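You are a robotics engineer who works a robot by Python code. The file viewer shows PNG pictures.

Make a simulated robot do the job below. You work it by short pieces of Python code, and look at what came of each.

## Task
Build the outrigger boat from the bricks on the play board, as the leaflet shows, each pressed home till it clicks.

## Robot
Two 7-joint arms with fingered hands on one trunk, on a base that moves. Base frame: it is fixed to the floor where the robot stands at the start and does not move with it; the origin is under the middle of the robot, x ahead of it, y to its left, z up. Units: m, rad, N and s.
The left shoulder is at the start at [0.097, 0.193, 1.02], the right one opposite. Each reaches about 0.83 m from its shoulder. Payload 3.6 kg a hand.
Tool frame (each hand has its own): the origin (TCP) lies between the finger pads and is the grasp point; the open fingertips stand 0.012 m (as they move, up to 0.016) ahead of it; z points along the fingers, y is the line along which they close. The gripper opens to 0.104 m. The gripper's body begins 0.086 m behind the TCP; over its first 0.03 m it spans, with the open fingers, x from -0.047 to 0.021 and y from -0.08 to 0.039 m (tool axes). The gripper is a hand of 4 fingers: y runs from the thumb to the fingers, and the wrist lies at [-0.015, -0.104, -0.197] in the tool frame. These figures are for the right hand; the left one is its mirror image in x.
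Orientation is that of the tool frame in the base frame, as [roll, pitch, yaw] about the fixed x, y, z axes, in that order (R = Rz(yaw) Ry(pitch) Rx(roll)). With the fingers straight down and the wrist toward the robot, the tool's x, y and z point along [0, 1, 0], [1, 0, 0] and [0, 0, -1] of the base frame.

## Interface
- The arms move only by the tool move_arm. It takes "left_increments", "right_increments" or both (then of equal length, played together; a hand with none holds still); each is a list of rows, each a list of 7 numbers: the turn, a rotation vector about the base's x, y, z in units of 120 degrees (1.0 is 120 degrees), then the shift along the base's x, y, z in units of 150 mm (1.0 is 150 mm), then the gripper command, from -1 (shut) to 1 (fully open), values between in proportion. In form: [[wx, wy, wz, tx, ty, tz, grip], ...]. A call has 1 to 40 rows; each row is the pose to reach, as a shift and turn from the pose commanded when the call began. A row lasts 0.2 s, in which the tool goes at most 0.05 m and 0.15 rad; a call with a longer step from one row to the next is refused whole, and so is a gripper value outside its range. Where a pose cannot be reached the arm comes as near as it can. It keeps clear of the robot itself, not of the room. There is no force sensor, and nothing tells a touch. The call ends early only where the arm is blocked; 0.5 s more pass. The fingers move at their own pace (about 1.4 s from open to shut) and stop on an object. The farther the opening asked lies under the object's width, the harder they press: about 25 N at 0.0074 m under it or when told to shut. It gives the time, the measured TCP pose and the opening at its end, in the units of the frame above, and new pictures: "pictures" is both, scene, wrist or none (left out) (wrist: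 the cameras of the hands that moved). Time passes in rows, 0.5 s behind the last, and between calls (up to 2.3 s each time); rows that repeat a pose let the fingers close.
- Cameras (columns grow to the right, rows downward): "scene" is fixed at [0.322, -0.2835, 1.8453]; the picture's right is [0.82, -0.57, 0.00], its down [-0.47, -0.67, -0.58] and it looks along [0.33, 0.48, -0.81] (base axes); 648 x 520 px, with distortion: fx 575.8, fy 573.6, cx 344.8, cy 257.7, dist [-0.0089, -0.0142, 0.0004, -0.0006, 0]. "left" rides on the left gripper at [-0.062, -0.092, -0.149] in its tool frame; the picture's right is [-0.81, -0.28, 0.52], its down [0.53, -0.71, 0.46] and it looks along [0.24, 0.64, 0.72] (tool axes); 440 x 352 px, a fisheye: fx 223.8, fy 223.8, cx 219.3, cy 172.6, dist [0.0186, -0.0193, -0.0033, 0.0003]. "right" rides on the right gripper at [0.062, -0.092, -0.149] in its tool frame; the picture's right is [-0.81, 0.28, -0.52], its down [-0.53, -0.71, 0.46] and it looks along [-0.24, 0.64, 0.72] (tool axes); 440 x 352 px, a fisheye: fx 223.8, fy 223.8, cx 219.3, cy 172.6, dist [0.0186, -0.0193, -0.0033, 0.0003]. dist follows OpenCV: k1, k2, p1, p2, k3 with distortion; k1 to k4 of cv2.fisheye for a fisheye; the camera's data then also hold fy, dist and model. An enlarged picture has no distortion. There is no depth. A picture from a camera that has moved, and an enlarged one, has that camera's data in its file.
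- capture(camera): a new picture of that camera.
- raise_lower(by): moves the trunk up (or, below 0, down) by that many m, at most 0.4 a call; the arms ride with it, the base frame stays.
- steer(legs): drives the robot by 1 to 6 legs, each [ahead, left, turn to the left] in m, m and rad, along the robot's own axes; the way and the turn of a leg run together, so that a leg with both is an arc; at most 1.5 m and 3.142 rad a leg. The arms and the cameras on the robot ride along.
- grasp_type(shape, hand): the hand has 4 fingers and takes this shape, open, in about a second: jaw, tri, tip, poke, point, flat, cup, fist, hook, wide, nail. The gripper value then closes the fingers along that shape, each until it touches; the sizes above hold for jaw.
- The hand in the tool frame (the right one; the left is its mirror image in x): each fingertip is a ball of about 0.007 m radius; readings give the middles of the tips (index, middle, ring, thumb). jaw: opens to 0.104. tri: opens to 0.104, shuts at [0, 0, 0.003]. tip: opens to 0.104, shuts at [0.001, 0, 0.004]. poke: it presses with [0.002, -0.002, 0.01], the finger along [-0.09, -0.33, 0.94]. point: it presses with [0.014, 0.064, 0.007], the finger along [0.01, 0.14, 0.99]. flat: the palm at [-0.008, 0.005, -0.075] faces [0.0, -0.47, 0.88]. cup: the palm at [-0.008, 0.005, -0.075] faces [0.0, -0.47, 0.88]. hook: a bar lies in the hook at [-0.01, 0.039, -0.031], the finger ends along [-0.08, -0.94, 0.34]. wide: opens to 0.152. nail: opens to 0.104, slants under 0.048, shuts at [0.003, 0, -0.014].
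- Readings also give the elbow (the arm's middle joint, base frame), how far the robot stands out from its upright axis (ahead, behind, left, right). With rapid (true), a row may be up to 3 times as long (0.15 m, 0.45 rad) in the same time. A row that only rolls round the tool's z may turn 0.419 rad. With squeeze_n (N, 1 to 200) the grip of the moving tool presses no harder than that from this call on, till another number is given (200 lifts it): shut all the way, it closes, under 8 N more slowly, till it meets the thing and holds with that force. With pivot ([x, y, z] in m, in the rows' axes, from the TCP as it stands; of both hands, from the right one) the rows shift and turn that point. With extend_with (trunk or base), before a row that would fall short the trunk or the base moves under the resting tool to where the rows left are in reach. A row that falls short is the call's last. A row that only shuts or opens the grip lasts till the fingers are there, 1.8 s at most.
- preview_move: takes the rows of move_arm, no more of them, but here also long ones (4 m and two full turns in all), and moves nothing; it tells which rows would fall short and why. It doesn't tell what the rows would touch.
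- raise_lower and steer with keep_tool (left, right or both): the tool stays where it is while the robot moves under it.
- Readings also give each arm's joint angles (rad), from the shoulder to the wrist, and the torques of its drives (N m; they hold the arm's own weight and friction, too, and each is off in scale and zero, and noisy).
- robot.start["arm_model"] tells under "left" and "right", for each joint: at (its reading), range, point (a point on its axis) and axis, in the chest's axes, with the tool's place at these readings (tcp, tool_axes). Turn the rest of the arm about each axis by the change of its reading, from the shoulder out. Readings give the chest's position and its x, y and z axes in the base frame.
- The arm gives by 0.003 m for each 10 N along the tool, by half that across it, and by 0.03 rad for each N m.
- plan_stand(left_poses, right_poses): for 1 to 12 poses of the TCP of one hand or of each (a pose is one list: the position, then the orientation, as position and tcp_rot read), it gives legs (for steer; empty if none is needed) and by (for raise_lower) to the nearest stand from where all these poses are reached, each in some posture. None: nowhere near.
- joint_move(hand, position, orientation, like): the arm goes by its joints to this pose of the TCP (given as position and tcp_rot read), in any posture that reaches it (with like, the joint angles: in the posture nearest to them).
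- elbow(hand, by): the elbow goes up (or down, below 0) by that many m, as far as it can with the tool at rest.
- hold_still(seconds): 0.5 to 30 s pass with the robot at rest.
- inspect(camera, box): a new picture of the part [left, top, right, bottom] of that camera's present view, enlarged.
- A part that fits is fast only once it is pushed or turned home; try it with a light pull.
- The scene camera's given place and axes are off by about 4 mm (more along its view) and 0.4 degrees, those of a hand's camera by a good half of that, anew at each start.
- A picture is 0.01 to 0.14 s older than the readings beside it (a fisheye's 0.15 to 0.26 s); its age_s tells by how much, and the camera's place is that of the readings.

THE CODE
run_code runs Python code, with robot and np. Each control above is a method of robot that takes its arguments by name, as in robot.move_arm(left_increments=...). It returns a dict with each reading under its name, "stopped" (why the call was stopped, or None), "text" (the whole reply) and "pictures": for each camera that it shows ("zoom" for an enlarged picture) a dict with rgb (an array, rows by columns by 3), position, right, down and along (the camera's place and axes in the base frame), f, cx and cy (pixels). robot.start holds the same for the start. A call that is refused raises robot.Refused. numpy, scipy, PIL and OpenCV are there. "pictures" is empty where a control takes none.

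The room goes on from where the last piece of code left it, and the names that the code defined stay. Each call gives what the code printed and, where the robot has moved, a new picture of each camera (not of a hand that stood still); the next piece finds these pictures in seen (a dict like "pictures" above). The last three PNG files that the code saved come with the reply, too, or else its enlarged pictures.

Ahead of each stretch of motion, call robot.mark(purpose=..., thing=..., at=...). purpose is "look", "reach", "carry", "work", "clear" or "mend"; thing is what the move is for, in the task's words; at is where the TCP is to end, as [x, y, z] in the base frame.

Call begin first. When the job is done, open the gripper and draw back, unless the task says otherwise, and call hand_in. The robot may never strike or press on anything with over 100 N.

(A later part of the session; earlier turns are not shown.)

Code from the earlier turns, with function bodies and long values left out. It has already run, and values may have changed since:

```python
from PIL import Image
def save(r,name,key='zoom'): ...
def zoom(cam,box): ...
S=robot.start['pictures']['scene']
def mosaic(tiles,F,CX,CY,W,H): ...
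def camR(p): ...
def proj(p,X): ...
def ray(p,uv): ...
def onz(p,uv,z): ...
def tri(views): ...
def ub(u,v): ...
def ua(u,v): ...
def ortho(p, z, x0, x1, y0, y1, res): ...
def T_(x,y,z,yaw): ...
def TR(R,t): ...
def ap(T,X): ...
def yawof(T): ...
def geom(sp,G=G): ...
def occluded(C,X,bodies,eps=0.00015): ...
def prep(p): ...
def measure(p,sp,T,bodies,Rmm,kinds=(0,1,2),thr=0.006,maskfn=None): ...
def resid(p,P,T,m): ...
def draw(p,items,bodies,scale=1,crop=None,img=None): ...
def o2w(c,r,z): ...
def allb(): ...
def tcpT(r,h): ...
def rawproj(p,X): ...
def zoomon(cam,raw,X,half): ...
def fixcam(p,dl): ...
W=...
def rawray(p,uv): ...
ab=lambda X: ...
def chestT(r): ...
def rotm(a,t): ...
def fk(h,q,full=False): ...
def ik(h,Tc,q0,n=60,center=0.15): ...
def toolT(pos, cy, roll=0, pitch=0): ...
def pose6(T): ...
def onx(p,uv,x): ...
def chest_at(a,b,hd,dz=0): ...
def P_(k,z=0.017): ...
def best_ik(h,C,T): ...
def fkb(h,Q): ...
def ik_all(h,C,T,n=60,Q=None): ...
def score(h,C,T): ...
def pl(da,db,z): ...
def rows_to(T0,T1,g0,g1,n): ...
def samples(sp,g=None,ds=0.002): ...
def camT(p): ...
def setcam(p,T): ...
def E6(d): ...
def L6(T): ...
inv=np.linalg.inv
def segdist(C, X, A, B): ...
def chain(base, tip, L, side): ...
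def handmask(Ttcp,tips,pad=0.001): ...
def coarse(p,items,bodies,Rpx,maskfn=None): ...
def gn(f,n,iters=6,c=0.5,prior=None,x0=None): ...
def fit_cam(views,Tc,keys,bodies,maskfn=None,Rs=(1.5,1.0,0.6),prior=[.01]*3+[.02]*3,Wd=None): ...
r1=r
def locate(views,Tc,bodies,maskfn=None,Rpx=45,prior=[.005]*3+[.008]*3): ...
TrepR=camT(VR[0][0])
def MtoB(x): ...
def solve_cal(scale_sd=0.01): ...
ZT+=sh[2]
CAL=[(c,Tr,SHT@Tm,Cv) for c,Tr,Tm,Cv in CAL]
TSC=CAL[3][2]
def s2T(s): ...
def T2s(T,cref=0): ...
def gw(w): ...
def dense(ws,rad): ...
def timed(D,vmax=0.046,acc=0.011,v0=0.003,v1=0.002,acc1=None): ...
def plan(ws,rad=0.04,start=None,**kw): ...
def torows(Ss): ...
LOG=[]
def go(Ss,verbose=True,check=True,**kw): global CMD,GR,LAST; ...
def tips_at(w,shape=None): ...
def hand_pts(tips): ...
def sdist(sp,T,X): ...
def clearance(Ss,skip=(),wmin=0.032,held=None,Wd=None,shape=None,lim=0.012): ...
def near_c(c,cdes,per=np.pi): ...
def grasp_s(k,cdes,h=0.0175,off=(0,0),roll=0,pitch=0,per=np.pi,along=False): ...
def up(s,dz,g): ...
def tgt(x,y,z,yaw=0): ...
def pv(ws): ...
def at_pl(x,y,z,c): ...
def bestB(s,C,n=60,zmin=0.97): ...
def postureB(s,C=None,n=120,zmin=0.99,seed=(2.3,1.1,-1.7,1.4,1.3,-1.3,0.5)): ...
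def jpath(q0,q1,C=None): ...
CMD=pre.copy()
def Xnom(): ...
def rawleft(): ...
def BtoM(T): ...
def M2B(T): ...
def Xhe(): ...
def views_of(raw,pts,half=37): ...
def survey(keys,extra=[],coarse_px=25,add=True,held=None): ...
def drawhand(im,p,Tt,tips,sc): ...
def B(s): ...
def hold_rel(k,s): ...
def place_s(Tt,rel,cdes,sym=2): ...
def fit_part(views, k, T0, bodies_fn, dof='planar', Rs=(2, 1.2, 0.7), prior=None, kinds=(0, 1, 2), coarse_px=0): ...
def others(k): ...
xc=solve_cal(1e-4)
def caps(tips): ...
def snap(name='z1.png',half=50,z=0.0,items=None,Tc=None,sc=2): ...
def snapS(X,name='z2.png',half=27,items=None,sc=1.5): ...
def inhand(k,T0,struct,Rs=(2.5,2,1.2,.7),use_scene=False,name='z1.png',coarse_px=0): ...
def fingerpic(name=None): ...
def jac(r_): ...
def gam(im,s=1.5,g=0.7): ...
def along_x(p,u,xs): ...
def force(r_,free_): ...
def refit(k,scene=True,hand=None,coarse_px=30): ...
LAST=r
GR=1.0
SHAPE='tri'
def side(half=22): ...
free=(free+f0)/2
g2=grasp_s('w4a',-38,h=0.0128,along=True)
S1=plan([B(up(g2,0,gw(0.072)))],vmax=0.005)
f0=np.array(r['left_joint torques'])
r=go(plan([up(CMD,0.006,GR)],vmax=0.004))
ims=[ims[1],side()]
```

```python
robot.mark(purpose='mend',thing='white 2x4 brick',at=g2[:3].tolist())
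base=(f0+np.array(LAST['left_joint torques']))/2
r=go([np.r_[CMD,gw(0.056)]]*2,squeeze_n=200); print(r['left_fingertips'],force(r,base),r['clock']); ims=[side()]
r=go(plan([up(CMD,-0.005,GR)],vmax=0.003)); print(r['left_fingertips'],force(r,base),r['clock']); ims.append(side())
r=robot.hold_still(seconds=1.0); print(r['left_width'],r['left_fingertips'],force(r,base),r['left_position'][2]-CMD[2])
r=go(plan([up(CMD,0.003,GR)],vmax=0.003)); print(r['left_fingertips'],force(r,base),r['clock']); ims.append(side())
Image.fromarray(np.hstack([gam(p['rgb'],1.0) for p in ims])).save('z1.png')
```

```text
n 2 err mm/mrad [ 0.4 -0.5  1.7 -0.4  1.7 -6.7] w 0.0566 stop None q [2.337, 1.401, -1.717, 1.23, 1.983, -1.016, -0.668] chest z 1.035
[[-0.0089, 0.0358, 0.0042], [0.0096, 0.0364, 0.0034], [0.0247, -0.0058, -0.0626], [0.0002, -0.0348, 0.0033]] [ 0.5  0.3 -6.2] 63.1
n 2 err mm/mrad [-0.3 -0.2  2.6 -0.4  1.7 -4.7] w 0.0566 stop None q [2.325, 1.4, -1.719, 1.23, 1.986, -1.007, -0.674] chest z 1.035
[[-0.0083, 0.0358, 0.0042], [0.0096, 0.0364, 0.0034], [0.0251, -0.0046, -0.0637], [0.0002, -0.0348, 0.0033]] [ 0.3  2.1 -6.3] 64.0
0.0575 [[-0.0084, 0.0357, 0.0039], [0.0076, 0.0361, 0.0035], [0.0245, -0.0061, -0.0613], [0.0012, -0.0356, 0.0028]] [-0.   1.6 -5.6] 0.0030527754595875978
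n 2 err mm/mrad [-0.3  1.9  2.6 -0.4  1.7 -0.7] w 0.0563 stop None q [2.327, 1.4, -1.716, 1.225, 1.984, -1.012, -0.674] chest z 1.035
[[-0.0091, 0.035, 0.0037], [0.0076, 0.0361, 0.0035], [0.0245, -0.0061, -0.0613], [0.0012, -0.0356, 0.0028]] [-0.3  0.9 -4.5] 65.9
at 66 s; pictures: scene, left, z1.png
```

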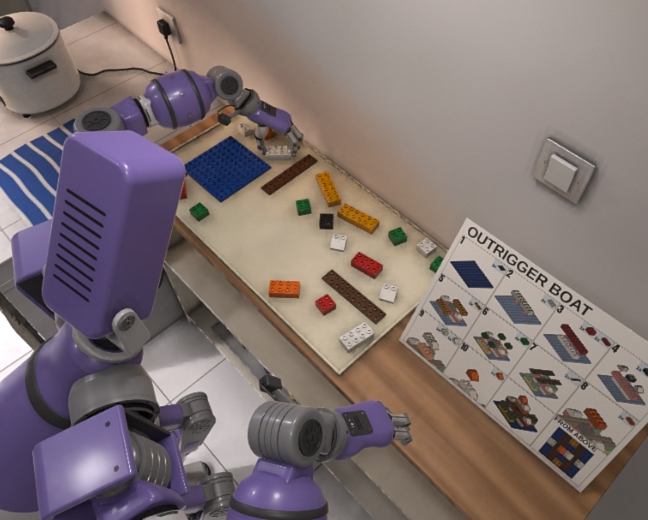

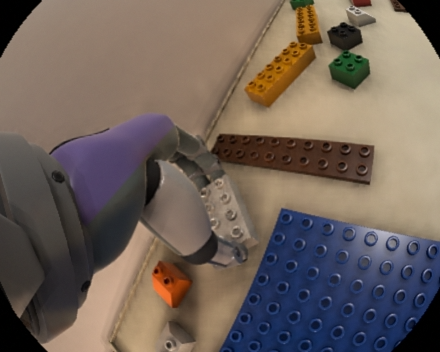

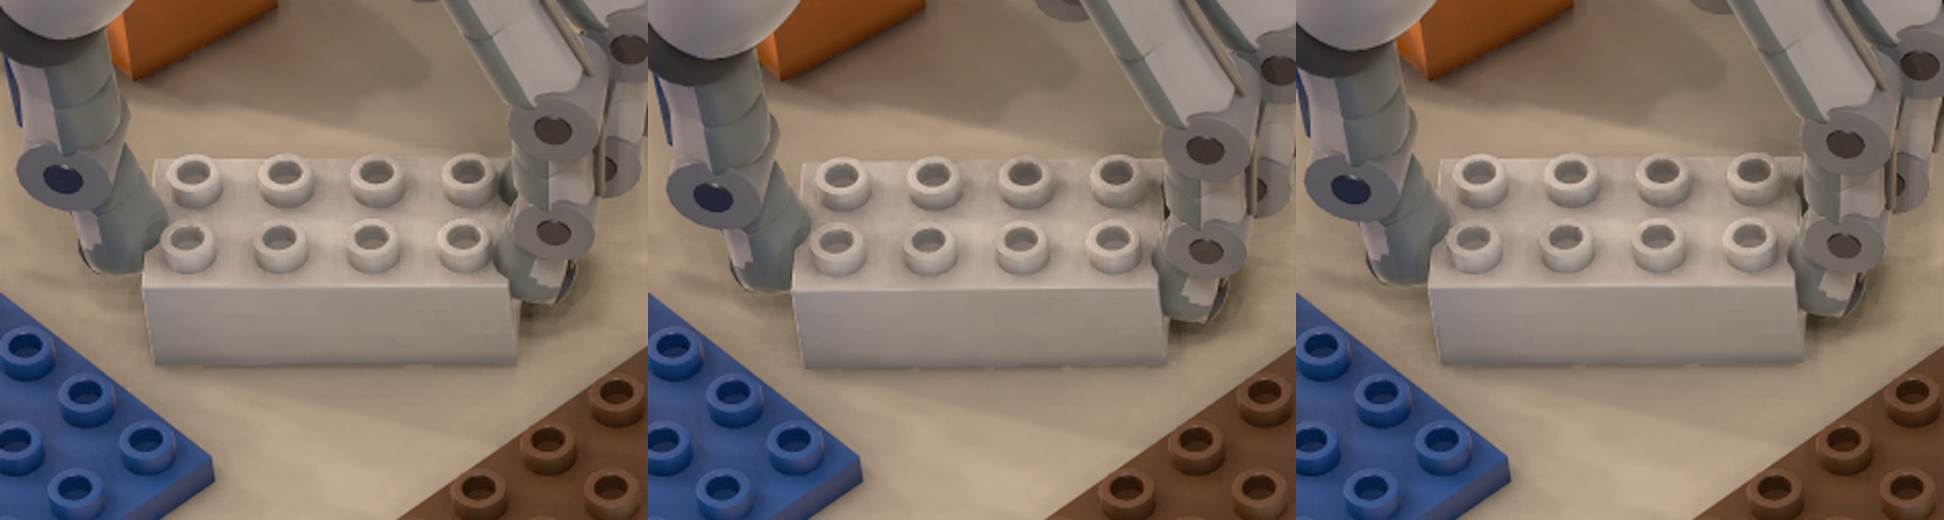

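```python
robot.mark(purpose='clear',thing='white 2x4 brick',at=(CMD[:3]+[0,0,0.07]).tolist())
r=go([np.r_[CMD,gw(0.076)]]+list(plan([up(CMD,0.07,gw(0.076))],start=np.r_[CMD,gw(0.076)])))
vs=refit('w4a')
HAND='left'; HS={}
def switch(h):
    global HAND,CMD,GR,SHAPE
    HS[HAND]=(CMD.copy(),GR,SHAPE); HAND=h; c,GR,SHAPE=HS[h]; CMD=c.copy()
rs=[T2s(tcpT(l[2],'right'),-0.2) for l in LOG]; print(np.mean(rs,0).round(4),np.std(rs,0).round(4))
HS['right']=(np.r_[np.mean(rs,0)[:4],0,0],1.0,'jaw')
def go(Ss,verbose=True,check=True,**kw):
    global CMD,GR,LAST
    rows=torows(Ss); key=HAND+'_increments'
    if check:
        t=robot.preview_move(**{key:rows})['text']
        if 'every row is in reach' not in t: raise RuntimeError(t)
    r=robot.move_arm(**{key:rows},**kw); CMD=np.array(Ss[-1][:6]); GR=float(Ss[-1][6]); LAST=r
    e=T2s(tcpT(r,HAND),CMD[3])-CMD; LOG.append((CMD.copy(),e,r,HAND))
    if verbose: print('n',len(rows),'err',(e*1e3).round(1),'w',r[HAND+'_width'],'stop',r['stopped'],'q',np.round(r[HAND+'_joint angles'],2).tolist(),'el z',r[HAND+'_elbow'][2])
    if r['stopped'] or 'short' in r['text']: print(r['text'])
    return r
def jac(r_,h=None):
    h=h or HAND; C=chestT(r_); T,P,Ax=fk(h,r_[h+'_joint angles'],True); T=C@T;P=ap(C,P);Ax=Ax@C[:3,:3].T
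    return np.cross(Ax,T[:3,3]-P).T,Ax.T,T
def tq(r_): return np.array(r_[HAND+'_joint torques'])
def force(r_,free_):
    Jv,Jw,T_c=jac(r_); dt=tq(r_)-free_; sd=np.array([.4,.4,.25,.15,.07,.08,.05])
    return (T_c[:3,:3].T@np.linalg.lstsq(Jv.T/sd[:,None],-dt/sd,rcond=None)[0]).round(1)
_tips_at=tips_at; _hand_pts=hand_pts
def tips_at(w,shape=None):
    shape=shape or SHAPE; y=w/2+0.007
    if shape=='jaw': return [[-0.006,y,0.003],[0.0115,y,0.004],[0.028,y,0.0005],[0.0,-y,0.002]]
    return _tips_at(w,shape)
def hand_pts(tips):
    P,R_=_hand_pts(tips); return (P*[-1,1,1] if HAND=='right' else P),R_
switch('right')
# rim near w4b
zr=setcam(zoomon('scene',S,W['w4b'][:3,3],30),TSC); Image.fromarray(draw(zr,allb(),allb(),1.5)).save('z1.png')
for c in (81,-9):
    g3=grasp_s('w4b',c,h=0.0135,along=(c<0)); w_=0.044 if c>0 else 0.076
    S1=plan([B(up(g3,0.09,gw(w_))),B(up(g3,0,gw(w_)))],0.05); print(c,clearance(S1),robot.preview_move(right_increments=torows(S1))['text'])
```

```text
n 7 err mm/mrad [-0.3  0.4  1.4 -0.4  1.7  0.5] w 0.077 stop None q [2.435, 1.377, -1.613, 1.196, 1.897, -1.208, -0.602] chest z 1.035
w4a moved [-1.   0.3 -7.9] 0.18 240
[ 0.495  -0.0782  0.9892 -0.2072  0.     -0.0016] [0.0006 0.0004 0.0001 0.0009 0.     0.    ]
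81 {'w4b': 4.7} right hand would fall short: row 10, 11, 12, 13, 14, 15, 16, 17, 18, 19, 20 (row 10: joint 7 at its end (1 is at the shoulder); short by 0.021 m and 0.14 rad; another posture of the arm reaches the last pose; with extend_with the robot looks for a place from which the rows are in reach)
right fingertips at the last pose, as now bent (base frame): [[0.638, 0.193, 0.819], [0.655, 0.194, 0.818], [0.672, 0.194, 0.822], [0.644, 0.076, 0.82]]
-9 {'w4b': 5.3, 'b_b': 0.1} every row is in reach
right fingertips at the last pose, as now bent (base frame): [[0.702, 0.141, 0.819], [0.703, 0.124, 0.818], [0.703, 0.107, 0.822], [0.585, 0.135, 0.82]]
at 68 s; pictures: scene, left, z1.png
```

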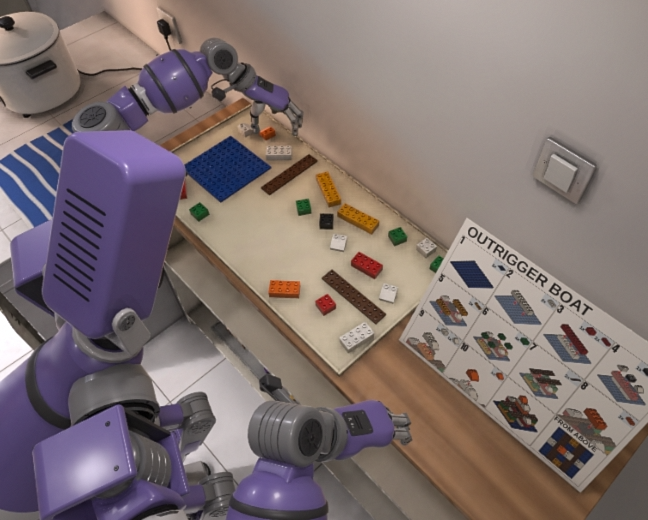

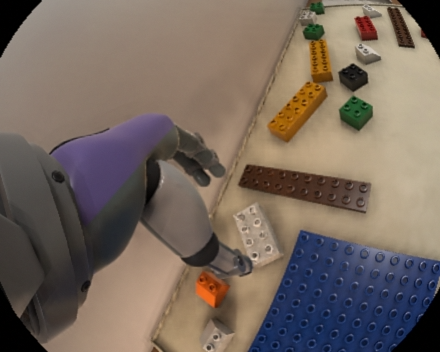

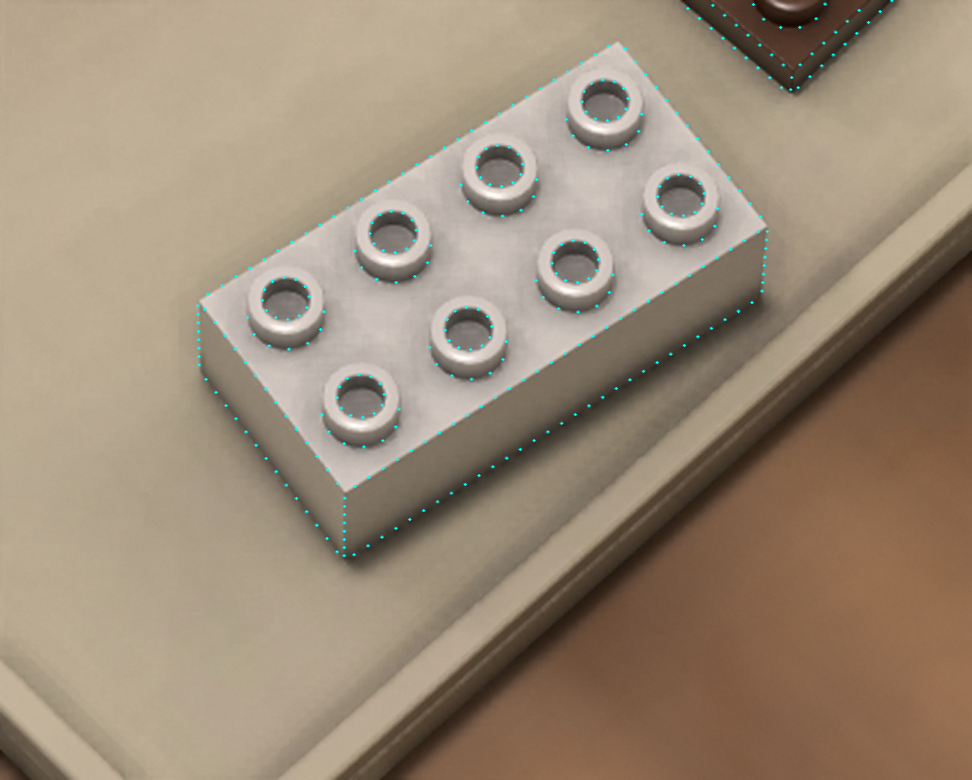

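```python
g3=grasp_s('r2',-9,h=0.0135,per=np.pi/2); g3[:3]+=s2T(g3)[:3,0]*0.002
S1=plan([B(up(g3,0.09,gw(0.043))),B(up(g3,0,gw(0.043)))],0.05); print(clearance(S1))
robot.mark(purpose='mend',thing='red 2x2 brick',at=g3[:3].tolist())
r=go(S1); base=tq(r); print(r['right_fingertips'])
def sideof(k,half=20): return setcam(zoomon('scene',S,W[k][:3,3]+[0,0,.018],half),TSC)
ims=[sideof('r2')]; hz=[zoom('right',[170,150,280,260])]
r=go([np.r_[CMD,gw(0.027)]]*2); print(r['right_fingertips'],force(r,base)); ims.append(sideof('r2')); hz.append(zoom('right',[170,150,280,260]))
Image.fromarray(np.hstack([gam(p['rgb'],1.5) for p in ims])).save('z1.png'); Image.fromarray(np.hstack([gam(p['rgb'],2) for p in hz])).save('z2.png')
```

```text
{'r2': 4.6, 'b_b': 5.7}
n 15 err [ 0.4 -0.4  0.4  1.6 -1.3  1.7] w 0.0434 stop None q [2.17, 0.31, -1.56, 2.01, -2.24, 1.54, -1.64] el z 1.0152
[[0.0066, 0.0294, 0.004], [-0.011, 0.0291, 0.0046], [-0.0272, 0.0294, -0.0001], [-0.0005, -0.029, 0.0028]]
n 2 err [ 0.6  0.1  1.9  3.6 -0.3 -2.5] w 0.0249 stop None q [2.17, 0.31, -1.55, 2.01, -2.25, 1.54, -1.64] el z 1.0152
[[0.0063, 0.0199, 0.0035], [-0.0109, 0.0198, 0.0047], [-0.027, 0.0221, 0.0002], [0.0003, -0.0194, 0.003]] [ 0.2  1.  -3.6]
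at 73 s; pictures: scene, right, z1.png, z2.png
```

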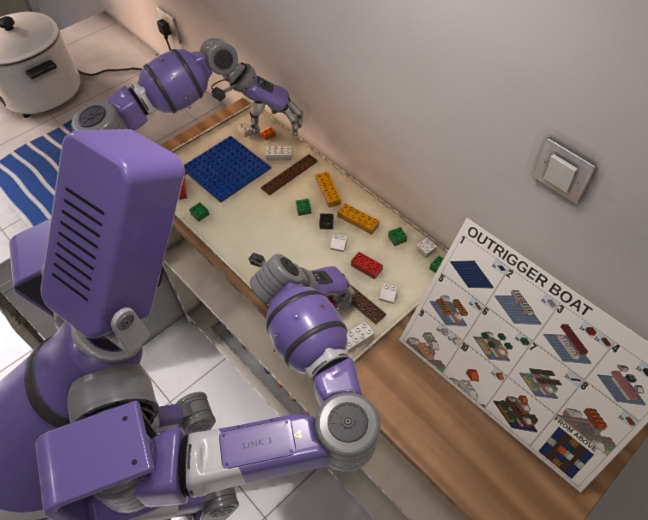

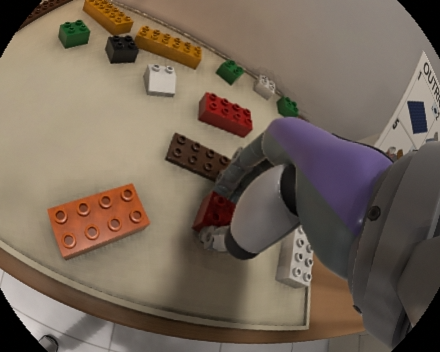

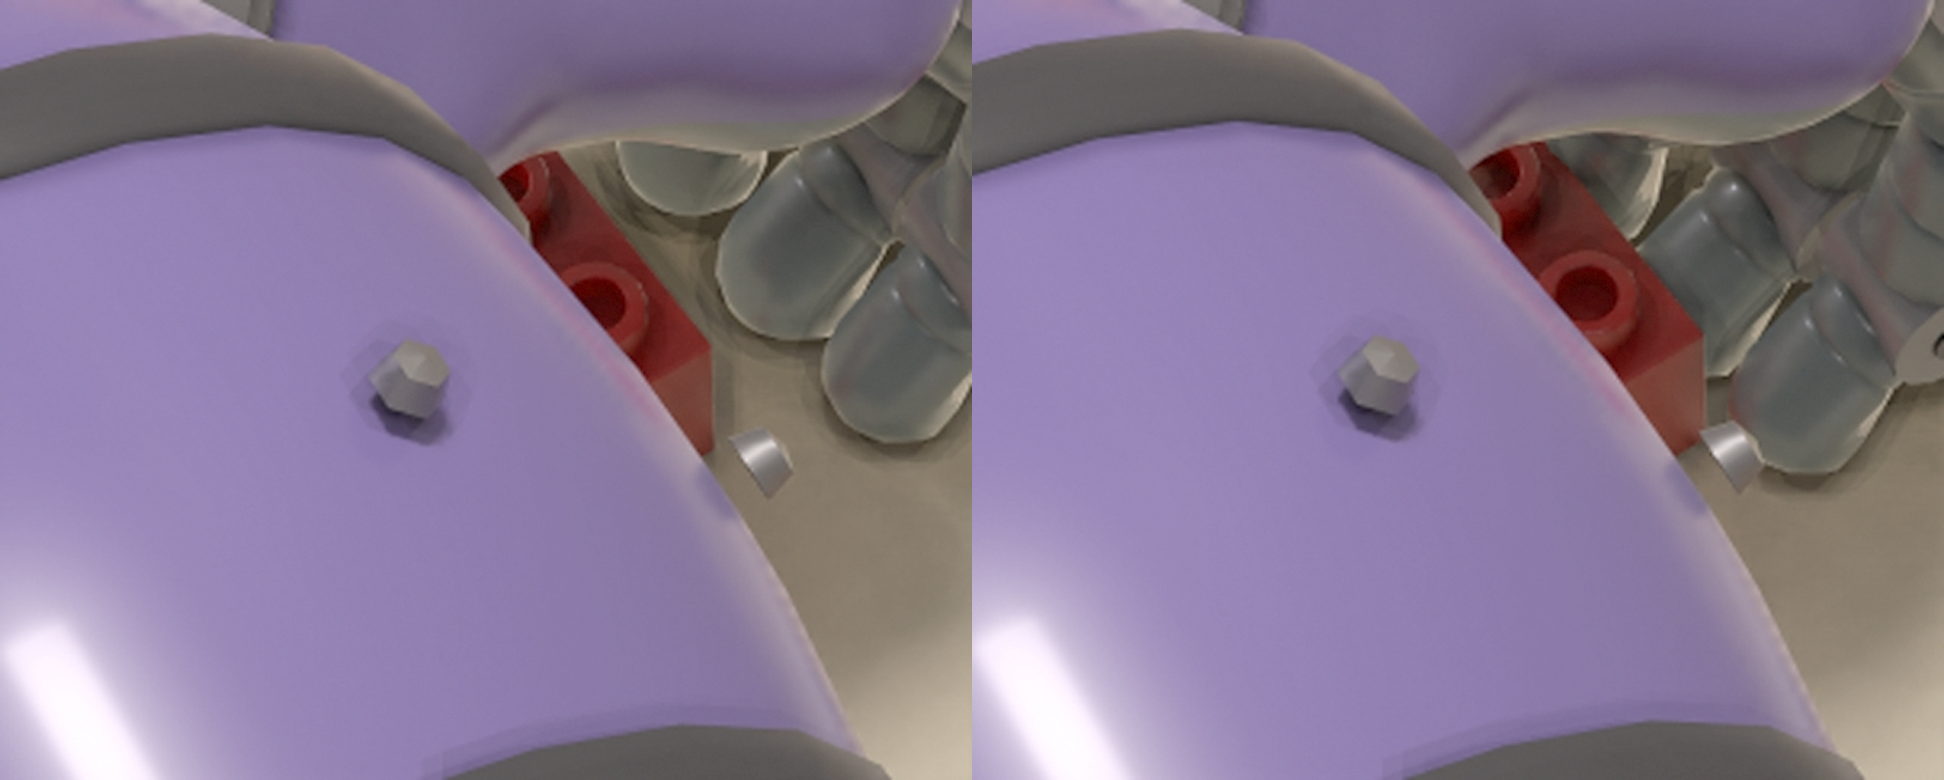

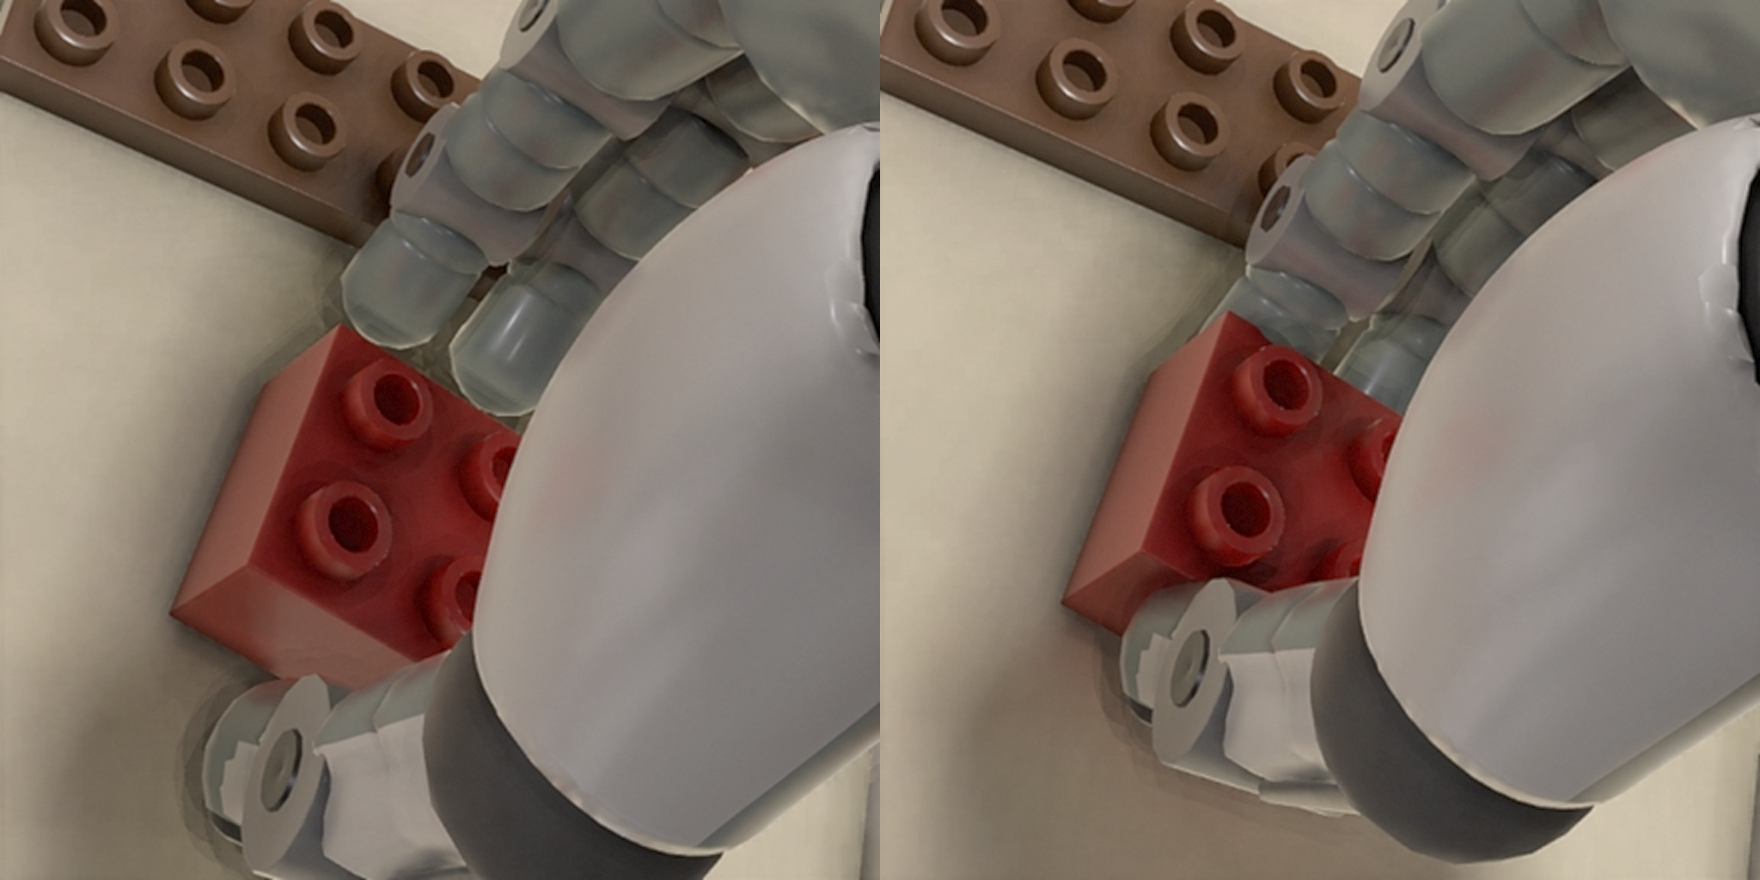

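```python
g4=grasp_s('r2',-9,h=0.0150,per=np.pi/2,roll=-0.45)
print(s2T(g4)[:3,:3].round(2), (ap(s2T(g4),np.array(tips_at(0.04))*[-1,1,1])[:,2]-ZT).round(4))
```

```text
[[ 0.    1.   -0.  ]
 [ 0.9  -0.   -0.43]
 [-0.43  0.   -0.9 ]] [0.0097 0.0164 0.0267 0.0132]
at 73 s; pictures: none, as the robot has not moved
```

```python
g4=grasp_s('r2',-9,h=0.0138,per=np.pi/2,roll=-0.45); g4[:3]+=np.array([0,1,0])*0.003
robot.mark(purpose='mend',thing='red 2x2 brick',at=g4[:3].tolist())
r=go([np.r_[CMD,gw(0.043)]]+list(plan([B(up(g4,0,gw(0.043)))],start=np.r_[CMD,gw(0.043)]))); base=tq(r); hz=[zoom('right',[170,150,280,260])]
r=robot.hold_still(seconds=0.5); base=(base+tq(r))/2
r=go([np.r_[CMD,gw(0.027)]]*2); Ft=force(r,base); print(r['right_fingertips'],Ft,'world',(s2T(CMD)[:3,:3]@Ft).round(1)); hz.append(zoom('right',[170,150,280,260]))
Image.fromarray(np.hstack([gam(p['rgb'],2) for p in hz])).save('z2.png')
```

```text
n 9 err [ 0.6  0.8  1.3  2.7  3.7 -2.5] w 0.0397 stop None q [2.32, 0.01, -1.73, 1.82, -2.16, 1.79, -1.73] el z 1.0603
n 2 err [ 0.8  0.4  1.5 -1.3  3.7 -2.5] w 0.0255 stop None q [2.32, 0.01, -1.73, 1.82, -2.16, 1.79, -1.73] el z 1.0565
[[0.006, 0.0198, 0.0039], [-0.0111, 0.0211, 0.0034], [-0.0269, 0.0206, -0.0001], [0.0007, -0.0194, 0.003]] [-0.4  1.2 -0.5] world [ 1.2 -0.1  0.6]
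at 78 s; pictures: scene, right, z2.png
```

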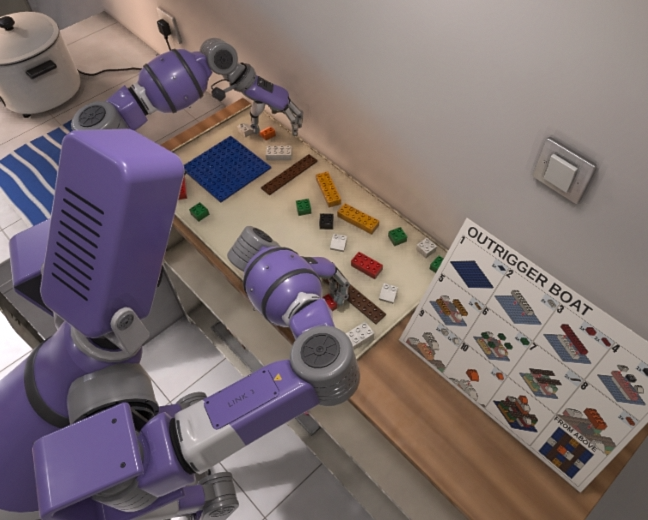

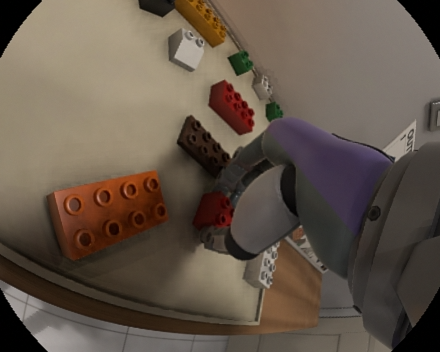

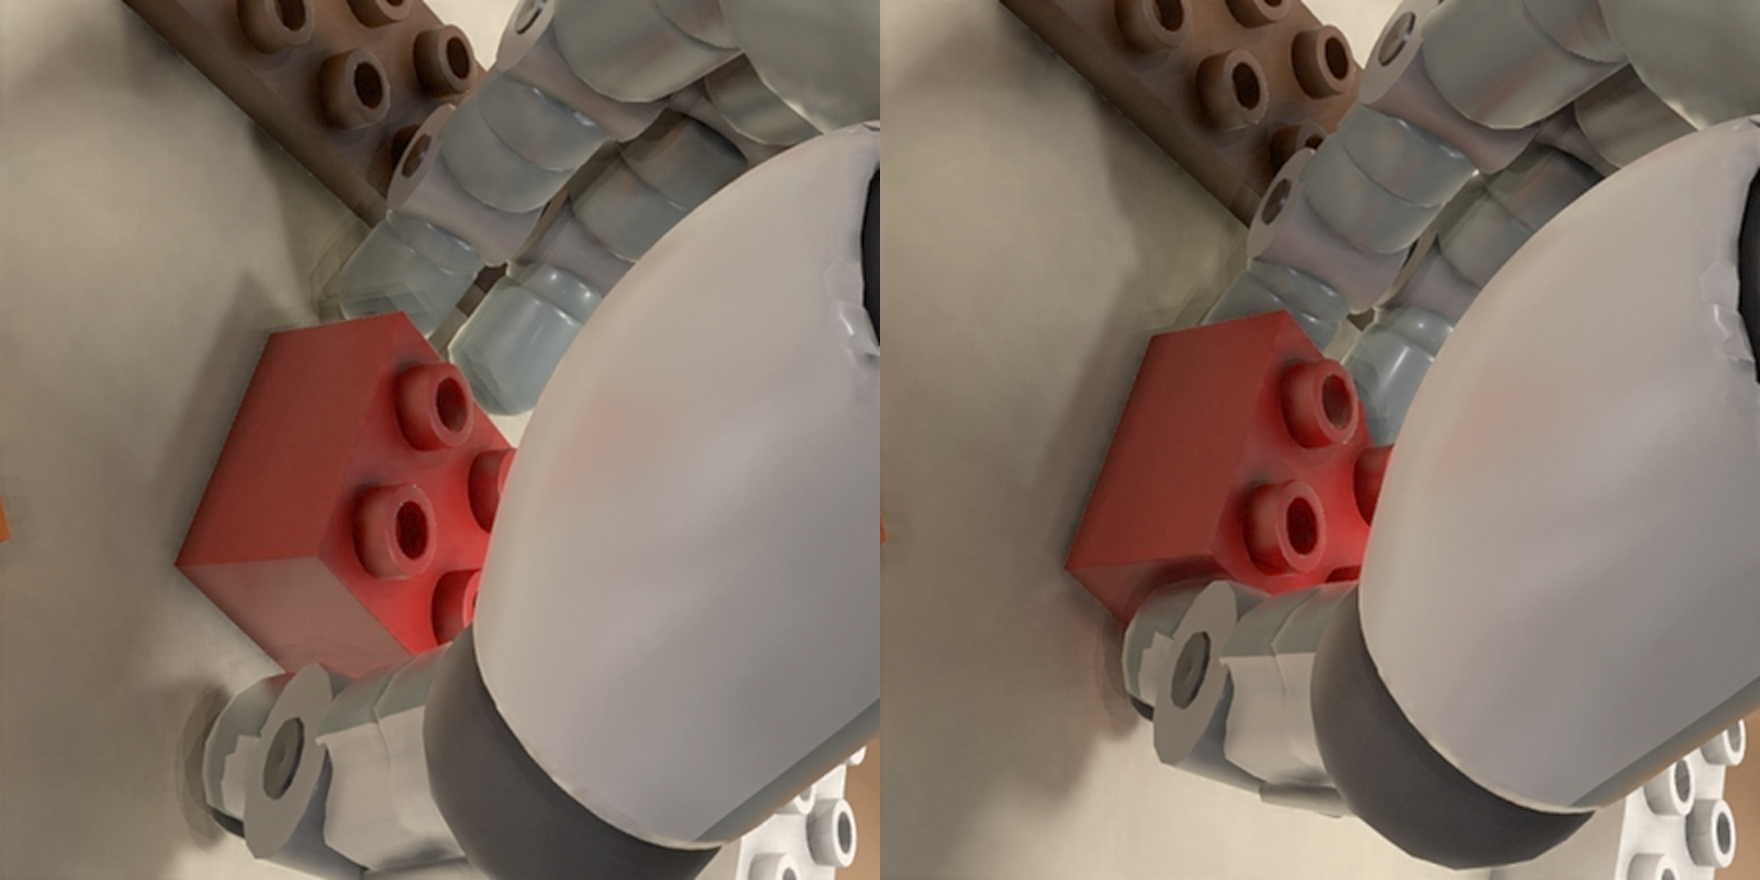

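```python
r=go(plan([up(CMD,0.010,GR)],vmax=0.006)); Ft=force(r,base); print(r['right_fingertips'],Ft,'world',(s2T(CMD)[:3,:3]@Ft).round(1)); hz=[hz[1],zoom('right',[170,150,280,260])]
Image.fromarray(np.hstack([gam(p['rgb'],2) for p in hz])).save('z2.png')
```

```text
n 2 err [-0.2  0.5  2.   2.7  4.7  1.7] w 0.0249 stop None q [2.34, 0.02, -1.71, 1.81, -2.14, 1.8, -1.74] el z 1.0625
[[0.006, 0.0198, 0.0039], [-0.0107, 0.0191, 0.0041], [-0.0269, 0.0206, -0.0001], [0.0009, -0.0194, 0.0031]] [ 0.1 -0.8 -2.1] world [-0.8  1.   1.8]
at 79 s; pictures: scene, right, z2.png
```

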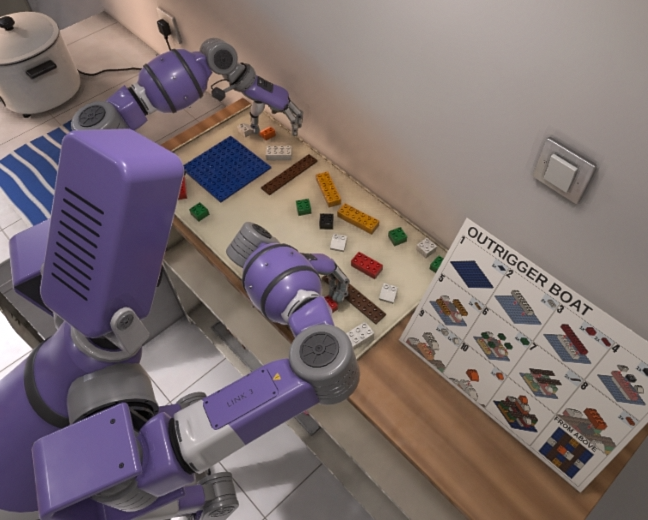

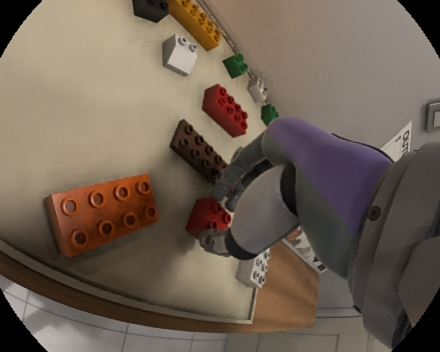

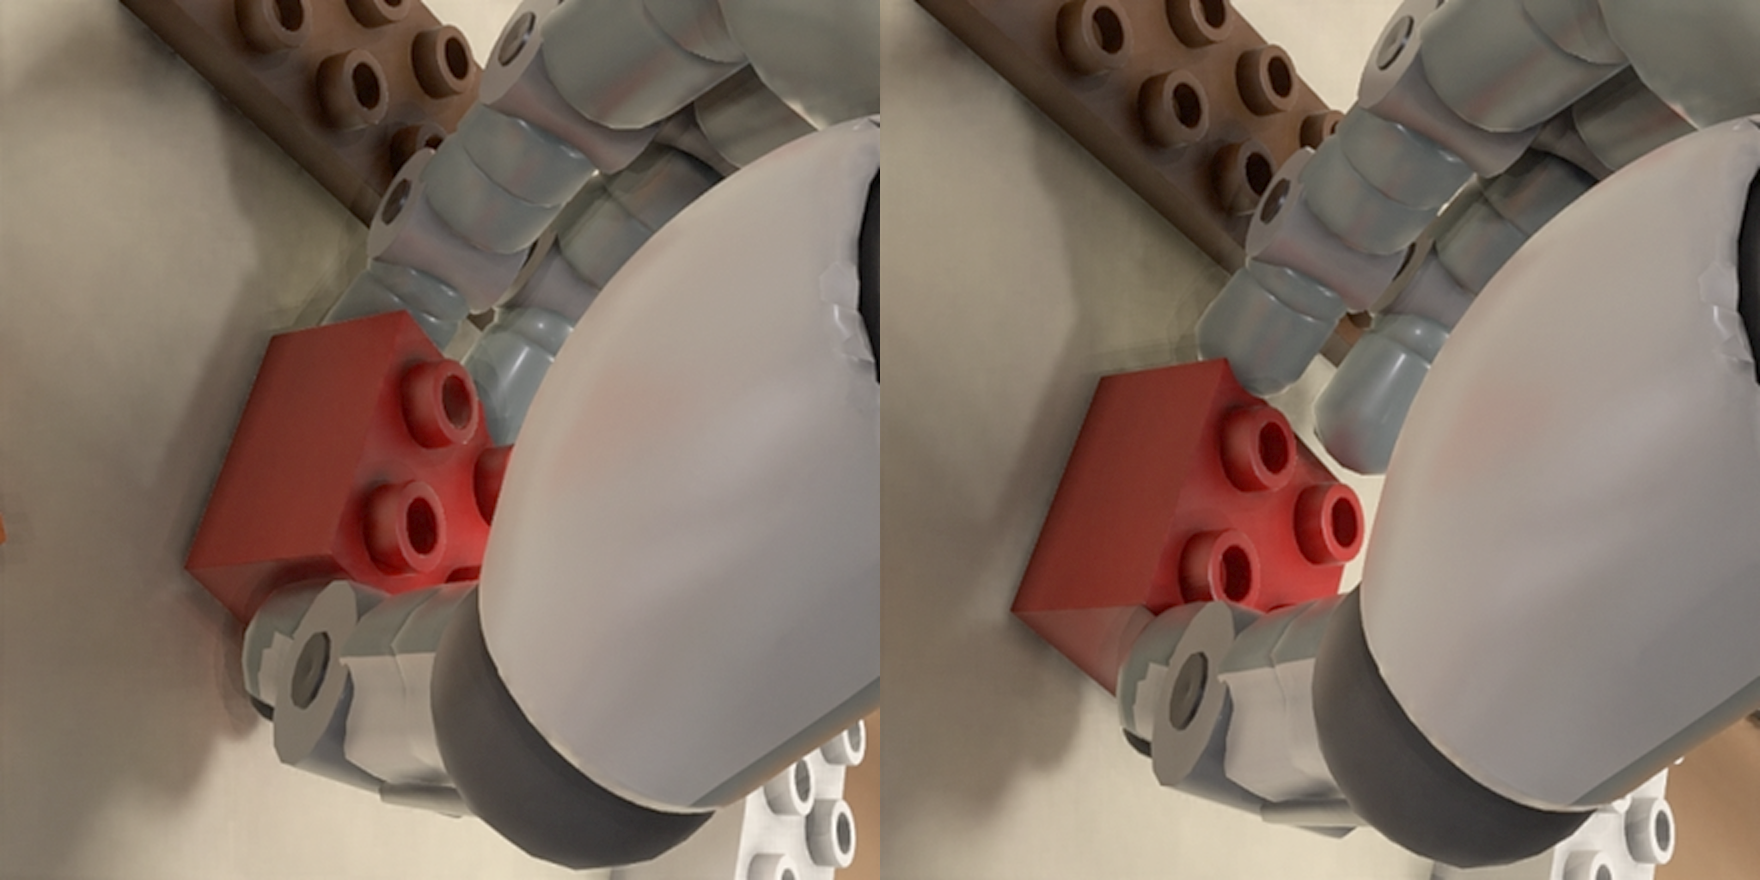

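```python
r=robot.grasp_type(shape='nail',hand='right'); LAST=r; GR=1.0; SHAPE='nail'
def HE(h): 
    X=Xnom() if h=='left' else inv(tcpT(r1,'right'))@TrepR
    return X@E6(xc[7:13] if h=='left' else xc[13:19])
def rawof(h): return robot.capture(camera=h)['pictures'][h]
def handmask(Ttcp,tips,pad=0.001,h=None):
    m=np.array([-1,1,1]) if (h or HAND)=='right' else np.ones(3)
    cs=[(ap(Ttcp,a*m),ap(Ttcp,b_*m),r_) for a,b_,r_ in caps(np.array(tips)*m)]
    def fn(p,X,uv):
        o=np.zeros(len(X),bool)
        for a,b_,r_ in cs: o|=segdist(p['position'],X,a,b_)<r_+pad
        return o
    return fn
def survey(keys,extra=[],coarse_px=25,add=True,verbose=True):
    h=HAND; raw=rawof(h); Trep=camT(raw); dl=E6(xc[7:13] if h=='left' else xc[13:19]); Tc=BtoM(Trep@dl); Tt=Tc@inv(HE(h))
    mk=handmask(Tt,LAST[h+'_fingertips'],0.002); bodies=allb()
    V=[(zoomon(h,raw,W[k][:3,3]+[0,0,.01],45),[k]) for k in keys]+[(zoomon(h,raw,X,45),[k]) for k,X in extra]
    if coarse_px: Tc,_=locate(V,Tc,bodies,mk,coarse_px,prior=[.002]*3+[.003]*3)
    Tc,Cv,rr=fit_cam(V,Tc,None,bodies,mk)
    if verbose: print('survey med',np.median(abs(rr)).round(2),len(rr),'vs pred',(L6(inv(BtoM(Trep@dl))@Tc)*1e3).round(1))
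    if add: CAL.append((h,Trep,Tc,Cv))
    return V,Tc
V,Tc=survey(['o4','r4b','sB','b_b']); xc=solve_cal(1e-4); Tt=Tc@inv(HE('right')); mk=handmask(Tt,LAST['right_fingertips'],0.002)
p=setcam(zoomon('right',rawof('right'),W['r2'][:3,3]+[0,0,.012],45),Tc)
T,sd,rr=fit_part([(p,mk)],'r2',W['r2'],others('r2'),Rs=(3,2,1.2,.7),coarse_px=30); print((L6(inv(W['r2'])@T)*1e3).round(1),np.median(abs(rr))); W['r2']=T
Image.fromarray(draw(p,allb(),allb(),2)).save('z1.png')
g5=grasp_s('r2',-9,h=-0.0030,per=np.pi/2); g5[:3]-=s2T(g5)[:3,0]*0.0125
robot.mark(purpose='mend',thing='red 2x2 brick',at=g5[:3].tolist())
r=go(plan([B(up(g5,0.022,gw(0.040))),B(up(g5,0,gw(0.040)))],0.005)); base=tq(r); print(r['right_fingertips']); hz=[zoom('right',[160,140,280,260])]
r=go([np.r_[CMD,-1.0]]*2,squeeze_n=5); print(r['right_fingertips'],force(r,base)); hz.append(zoom('right',[160,140,280,260]))
Image.fromarray(np.hstack([gam(p['rgb'],2) for p in hz])).save('z2.png')
```

```text
survey med 0.27 684 vs pred [ 0.9 -0.8 -0.6  1.8 -2.2  1.6]
M->B [-1.44  0.92 -0.49  0.06 -0.17  1.31  0.01] [0.49 0.5  1.15 0.54 0.53 1.18 0.1 ]
dL [-0.17  1.75 -0.46  0.22 -0.82 -3.17] [0.7  0.69 0.92 0.82 0.78 1.04]
dR [-0.69 -0.65 -0.18  0.25 -4.8   0.16] dS [ 2.74 -0.41 -7.1  -6.2  -2.26 -1.12] chi2 31.300369265046314
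[-1.4 -5.3 -0.  -0.  -0.  39. ] 0.35640375187084683
n 9 err [ 0.7  0.8  1.4  1.6  2.9 -2.4] w 0.0406 stop None q [2.18, 0.39, -1.62, 2.05, -2.27, 1.44, -1.66] el z 1.0148
[[0.0008, 0.0271, -0.0137], [-0.0089, -0.0039, -0.0469], [-0.0255, -0.0072, -0.0549], [0.0009, -0.0279, -0.0148]]
n 2 err [-0.4  0.   5.1  1.6  4.9 -3.4] w 0.0238 stop None q [2.18, 0.39, -1.62, 2.06, -2.26, 1.45, -1.66] el z 1.0208
[[0.0034, 0.0182, -0.0135], [-0.0089, -0.0035, -0.0482], [-0.0255, -0.0074, -0.058], [0.0018, -0.0222, -0.0152]] [-0.4 -2.6 -7.4]
at 84 s; pictures: scene, right, z1.png, z2.png
```

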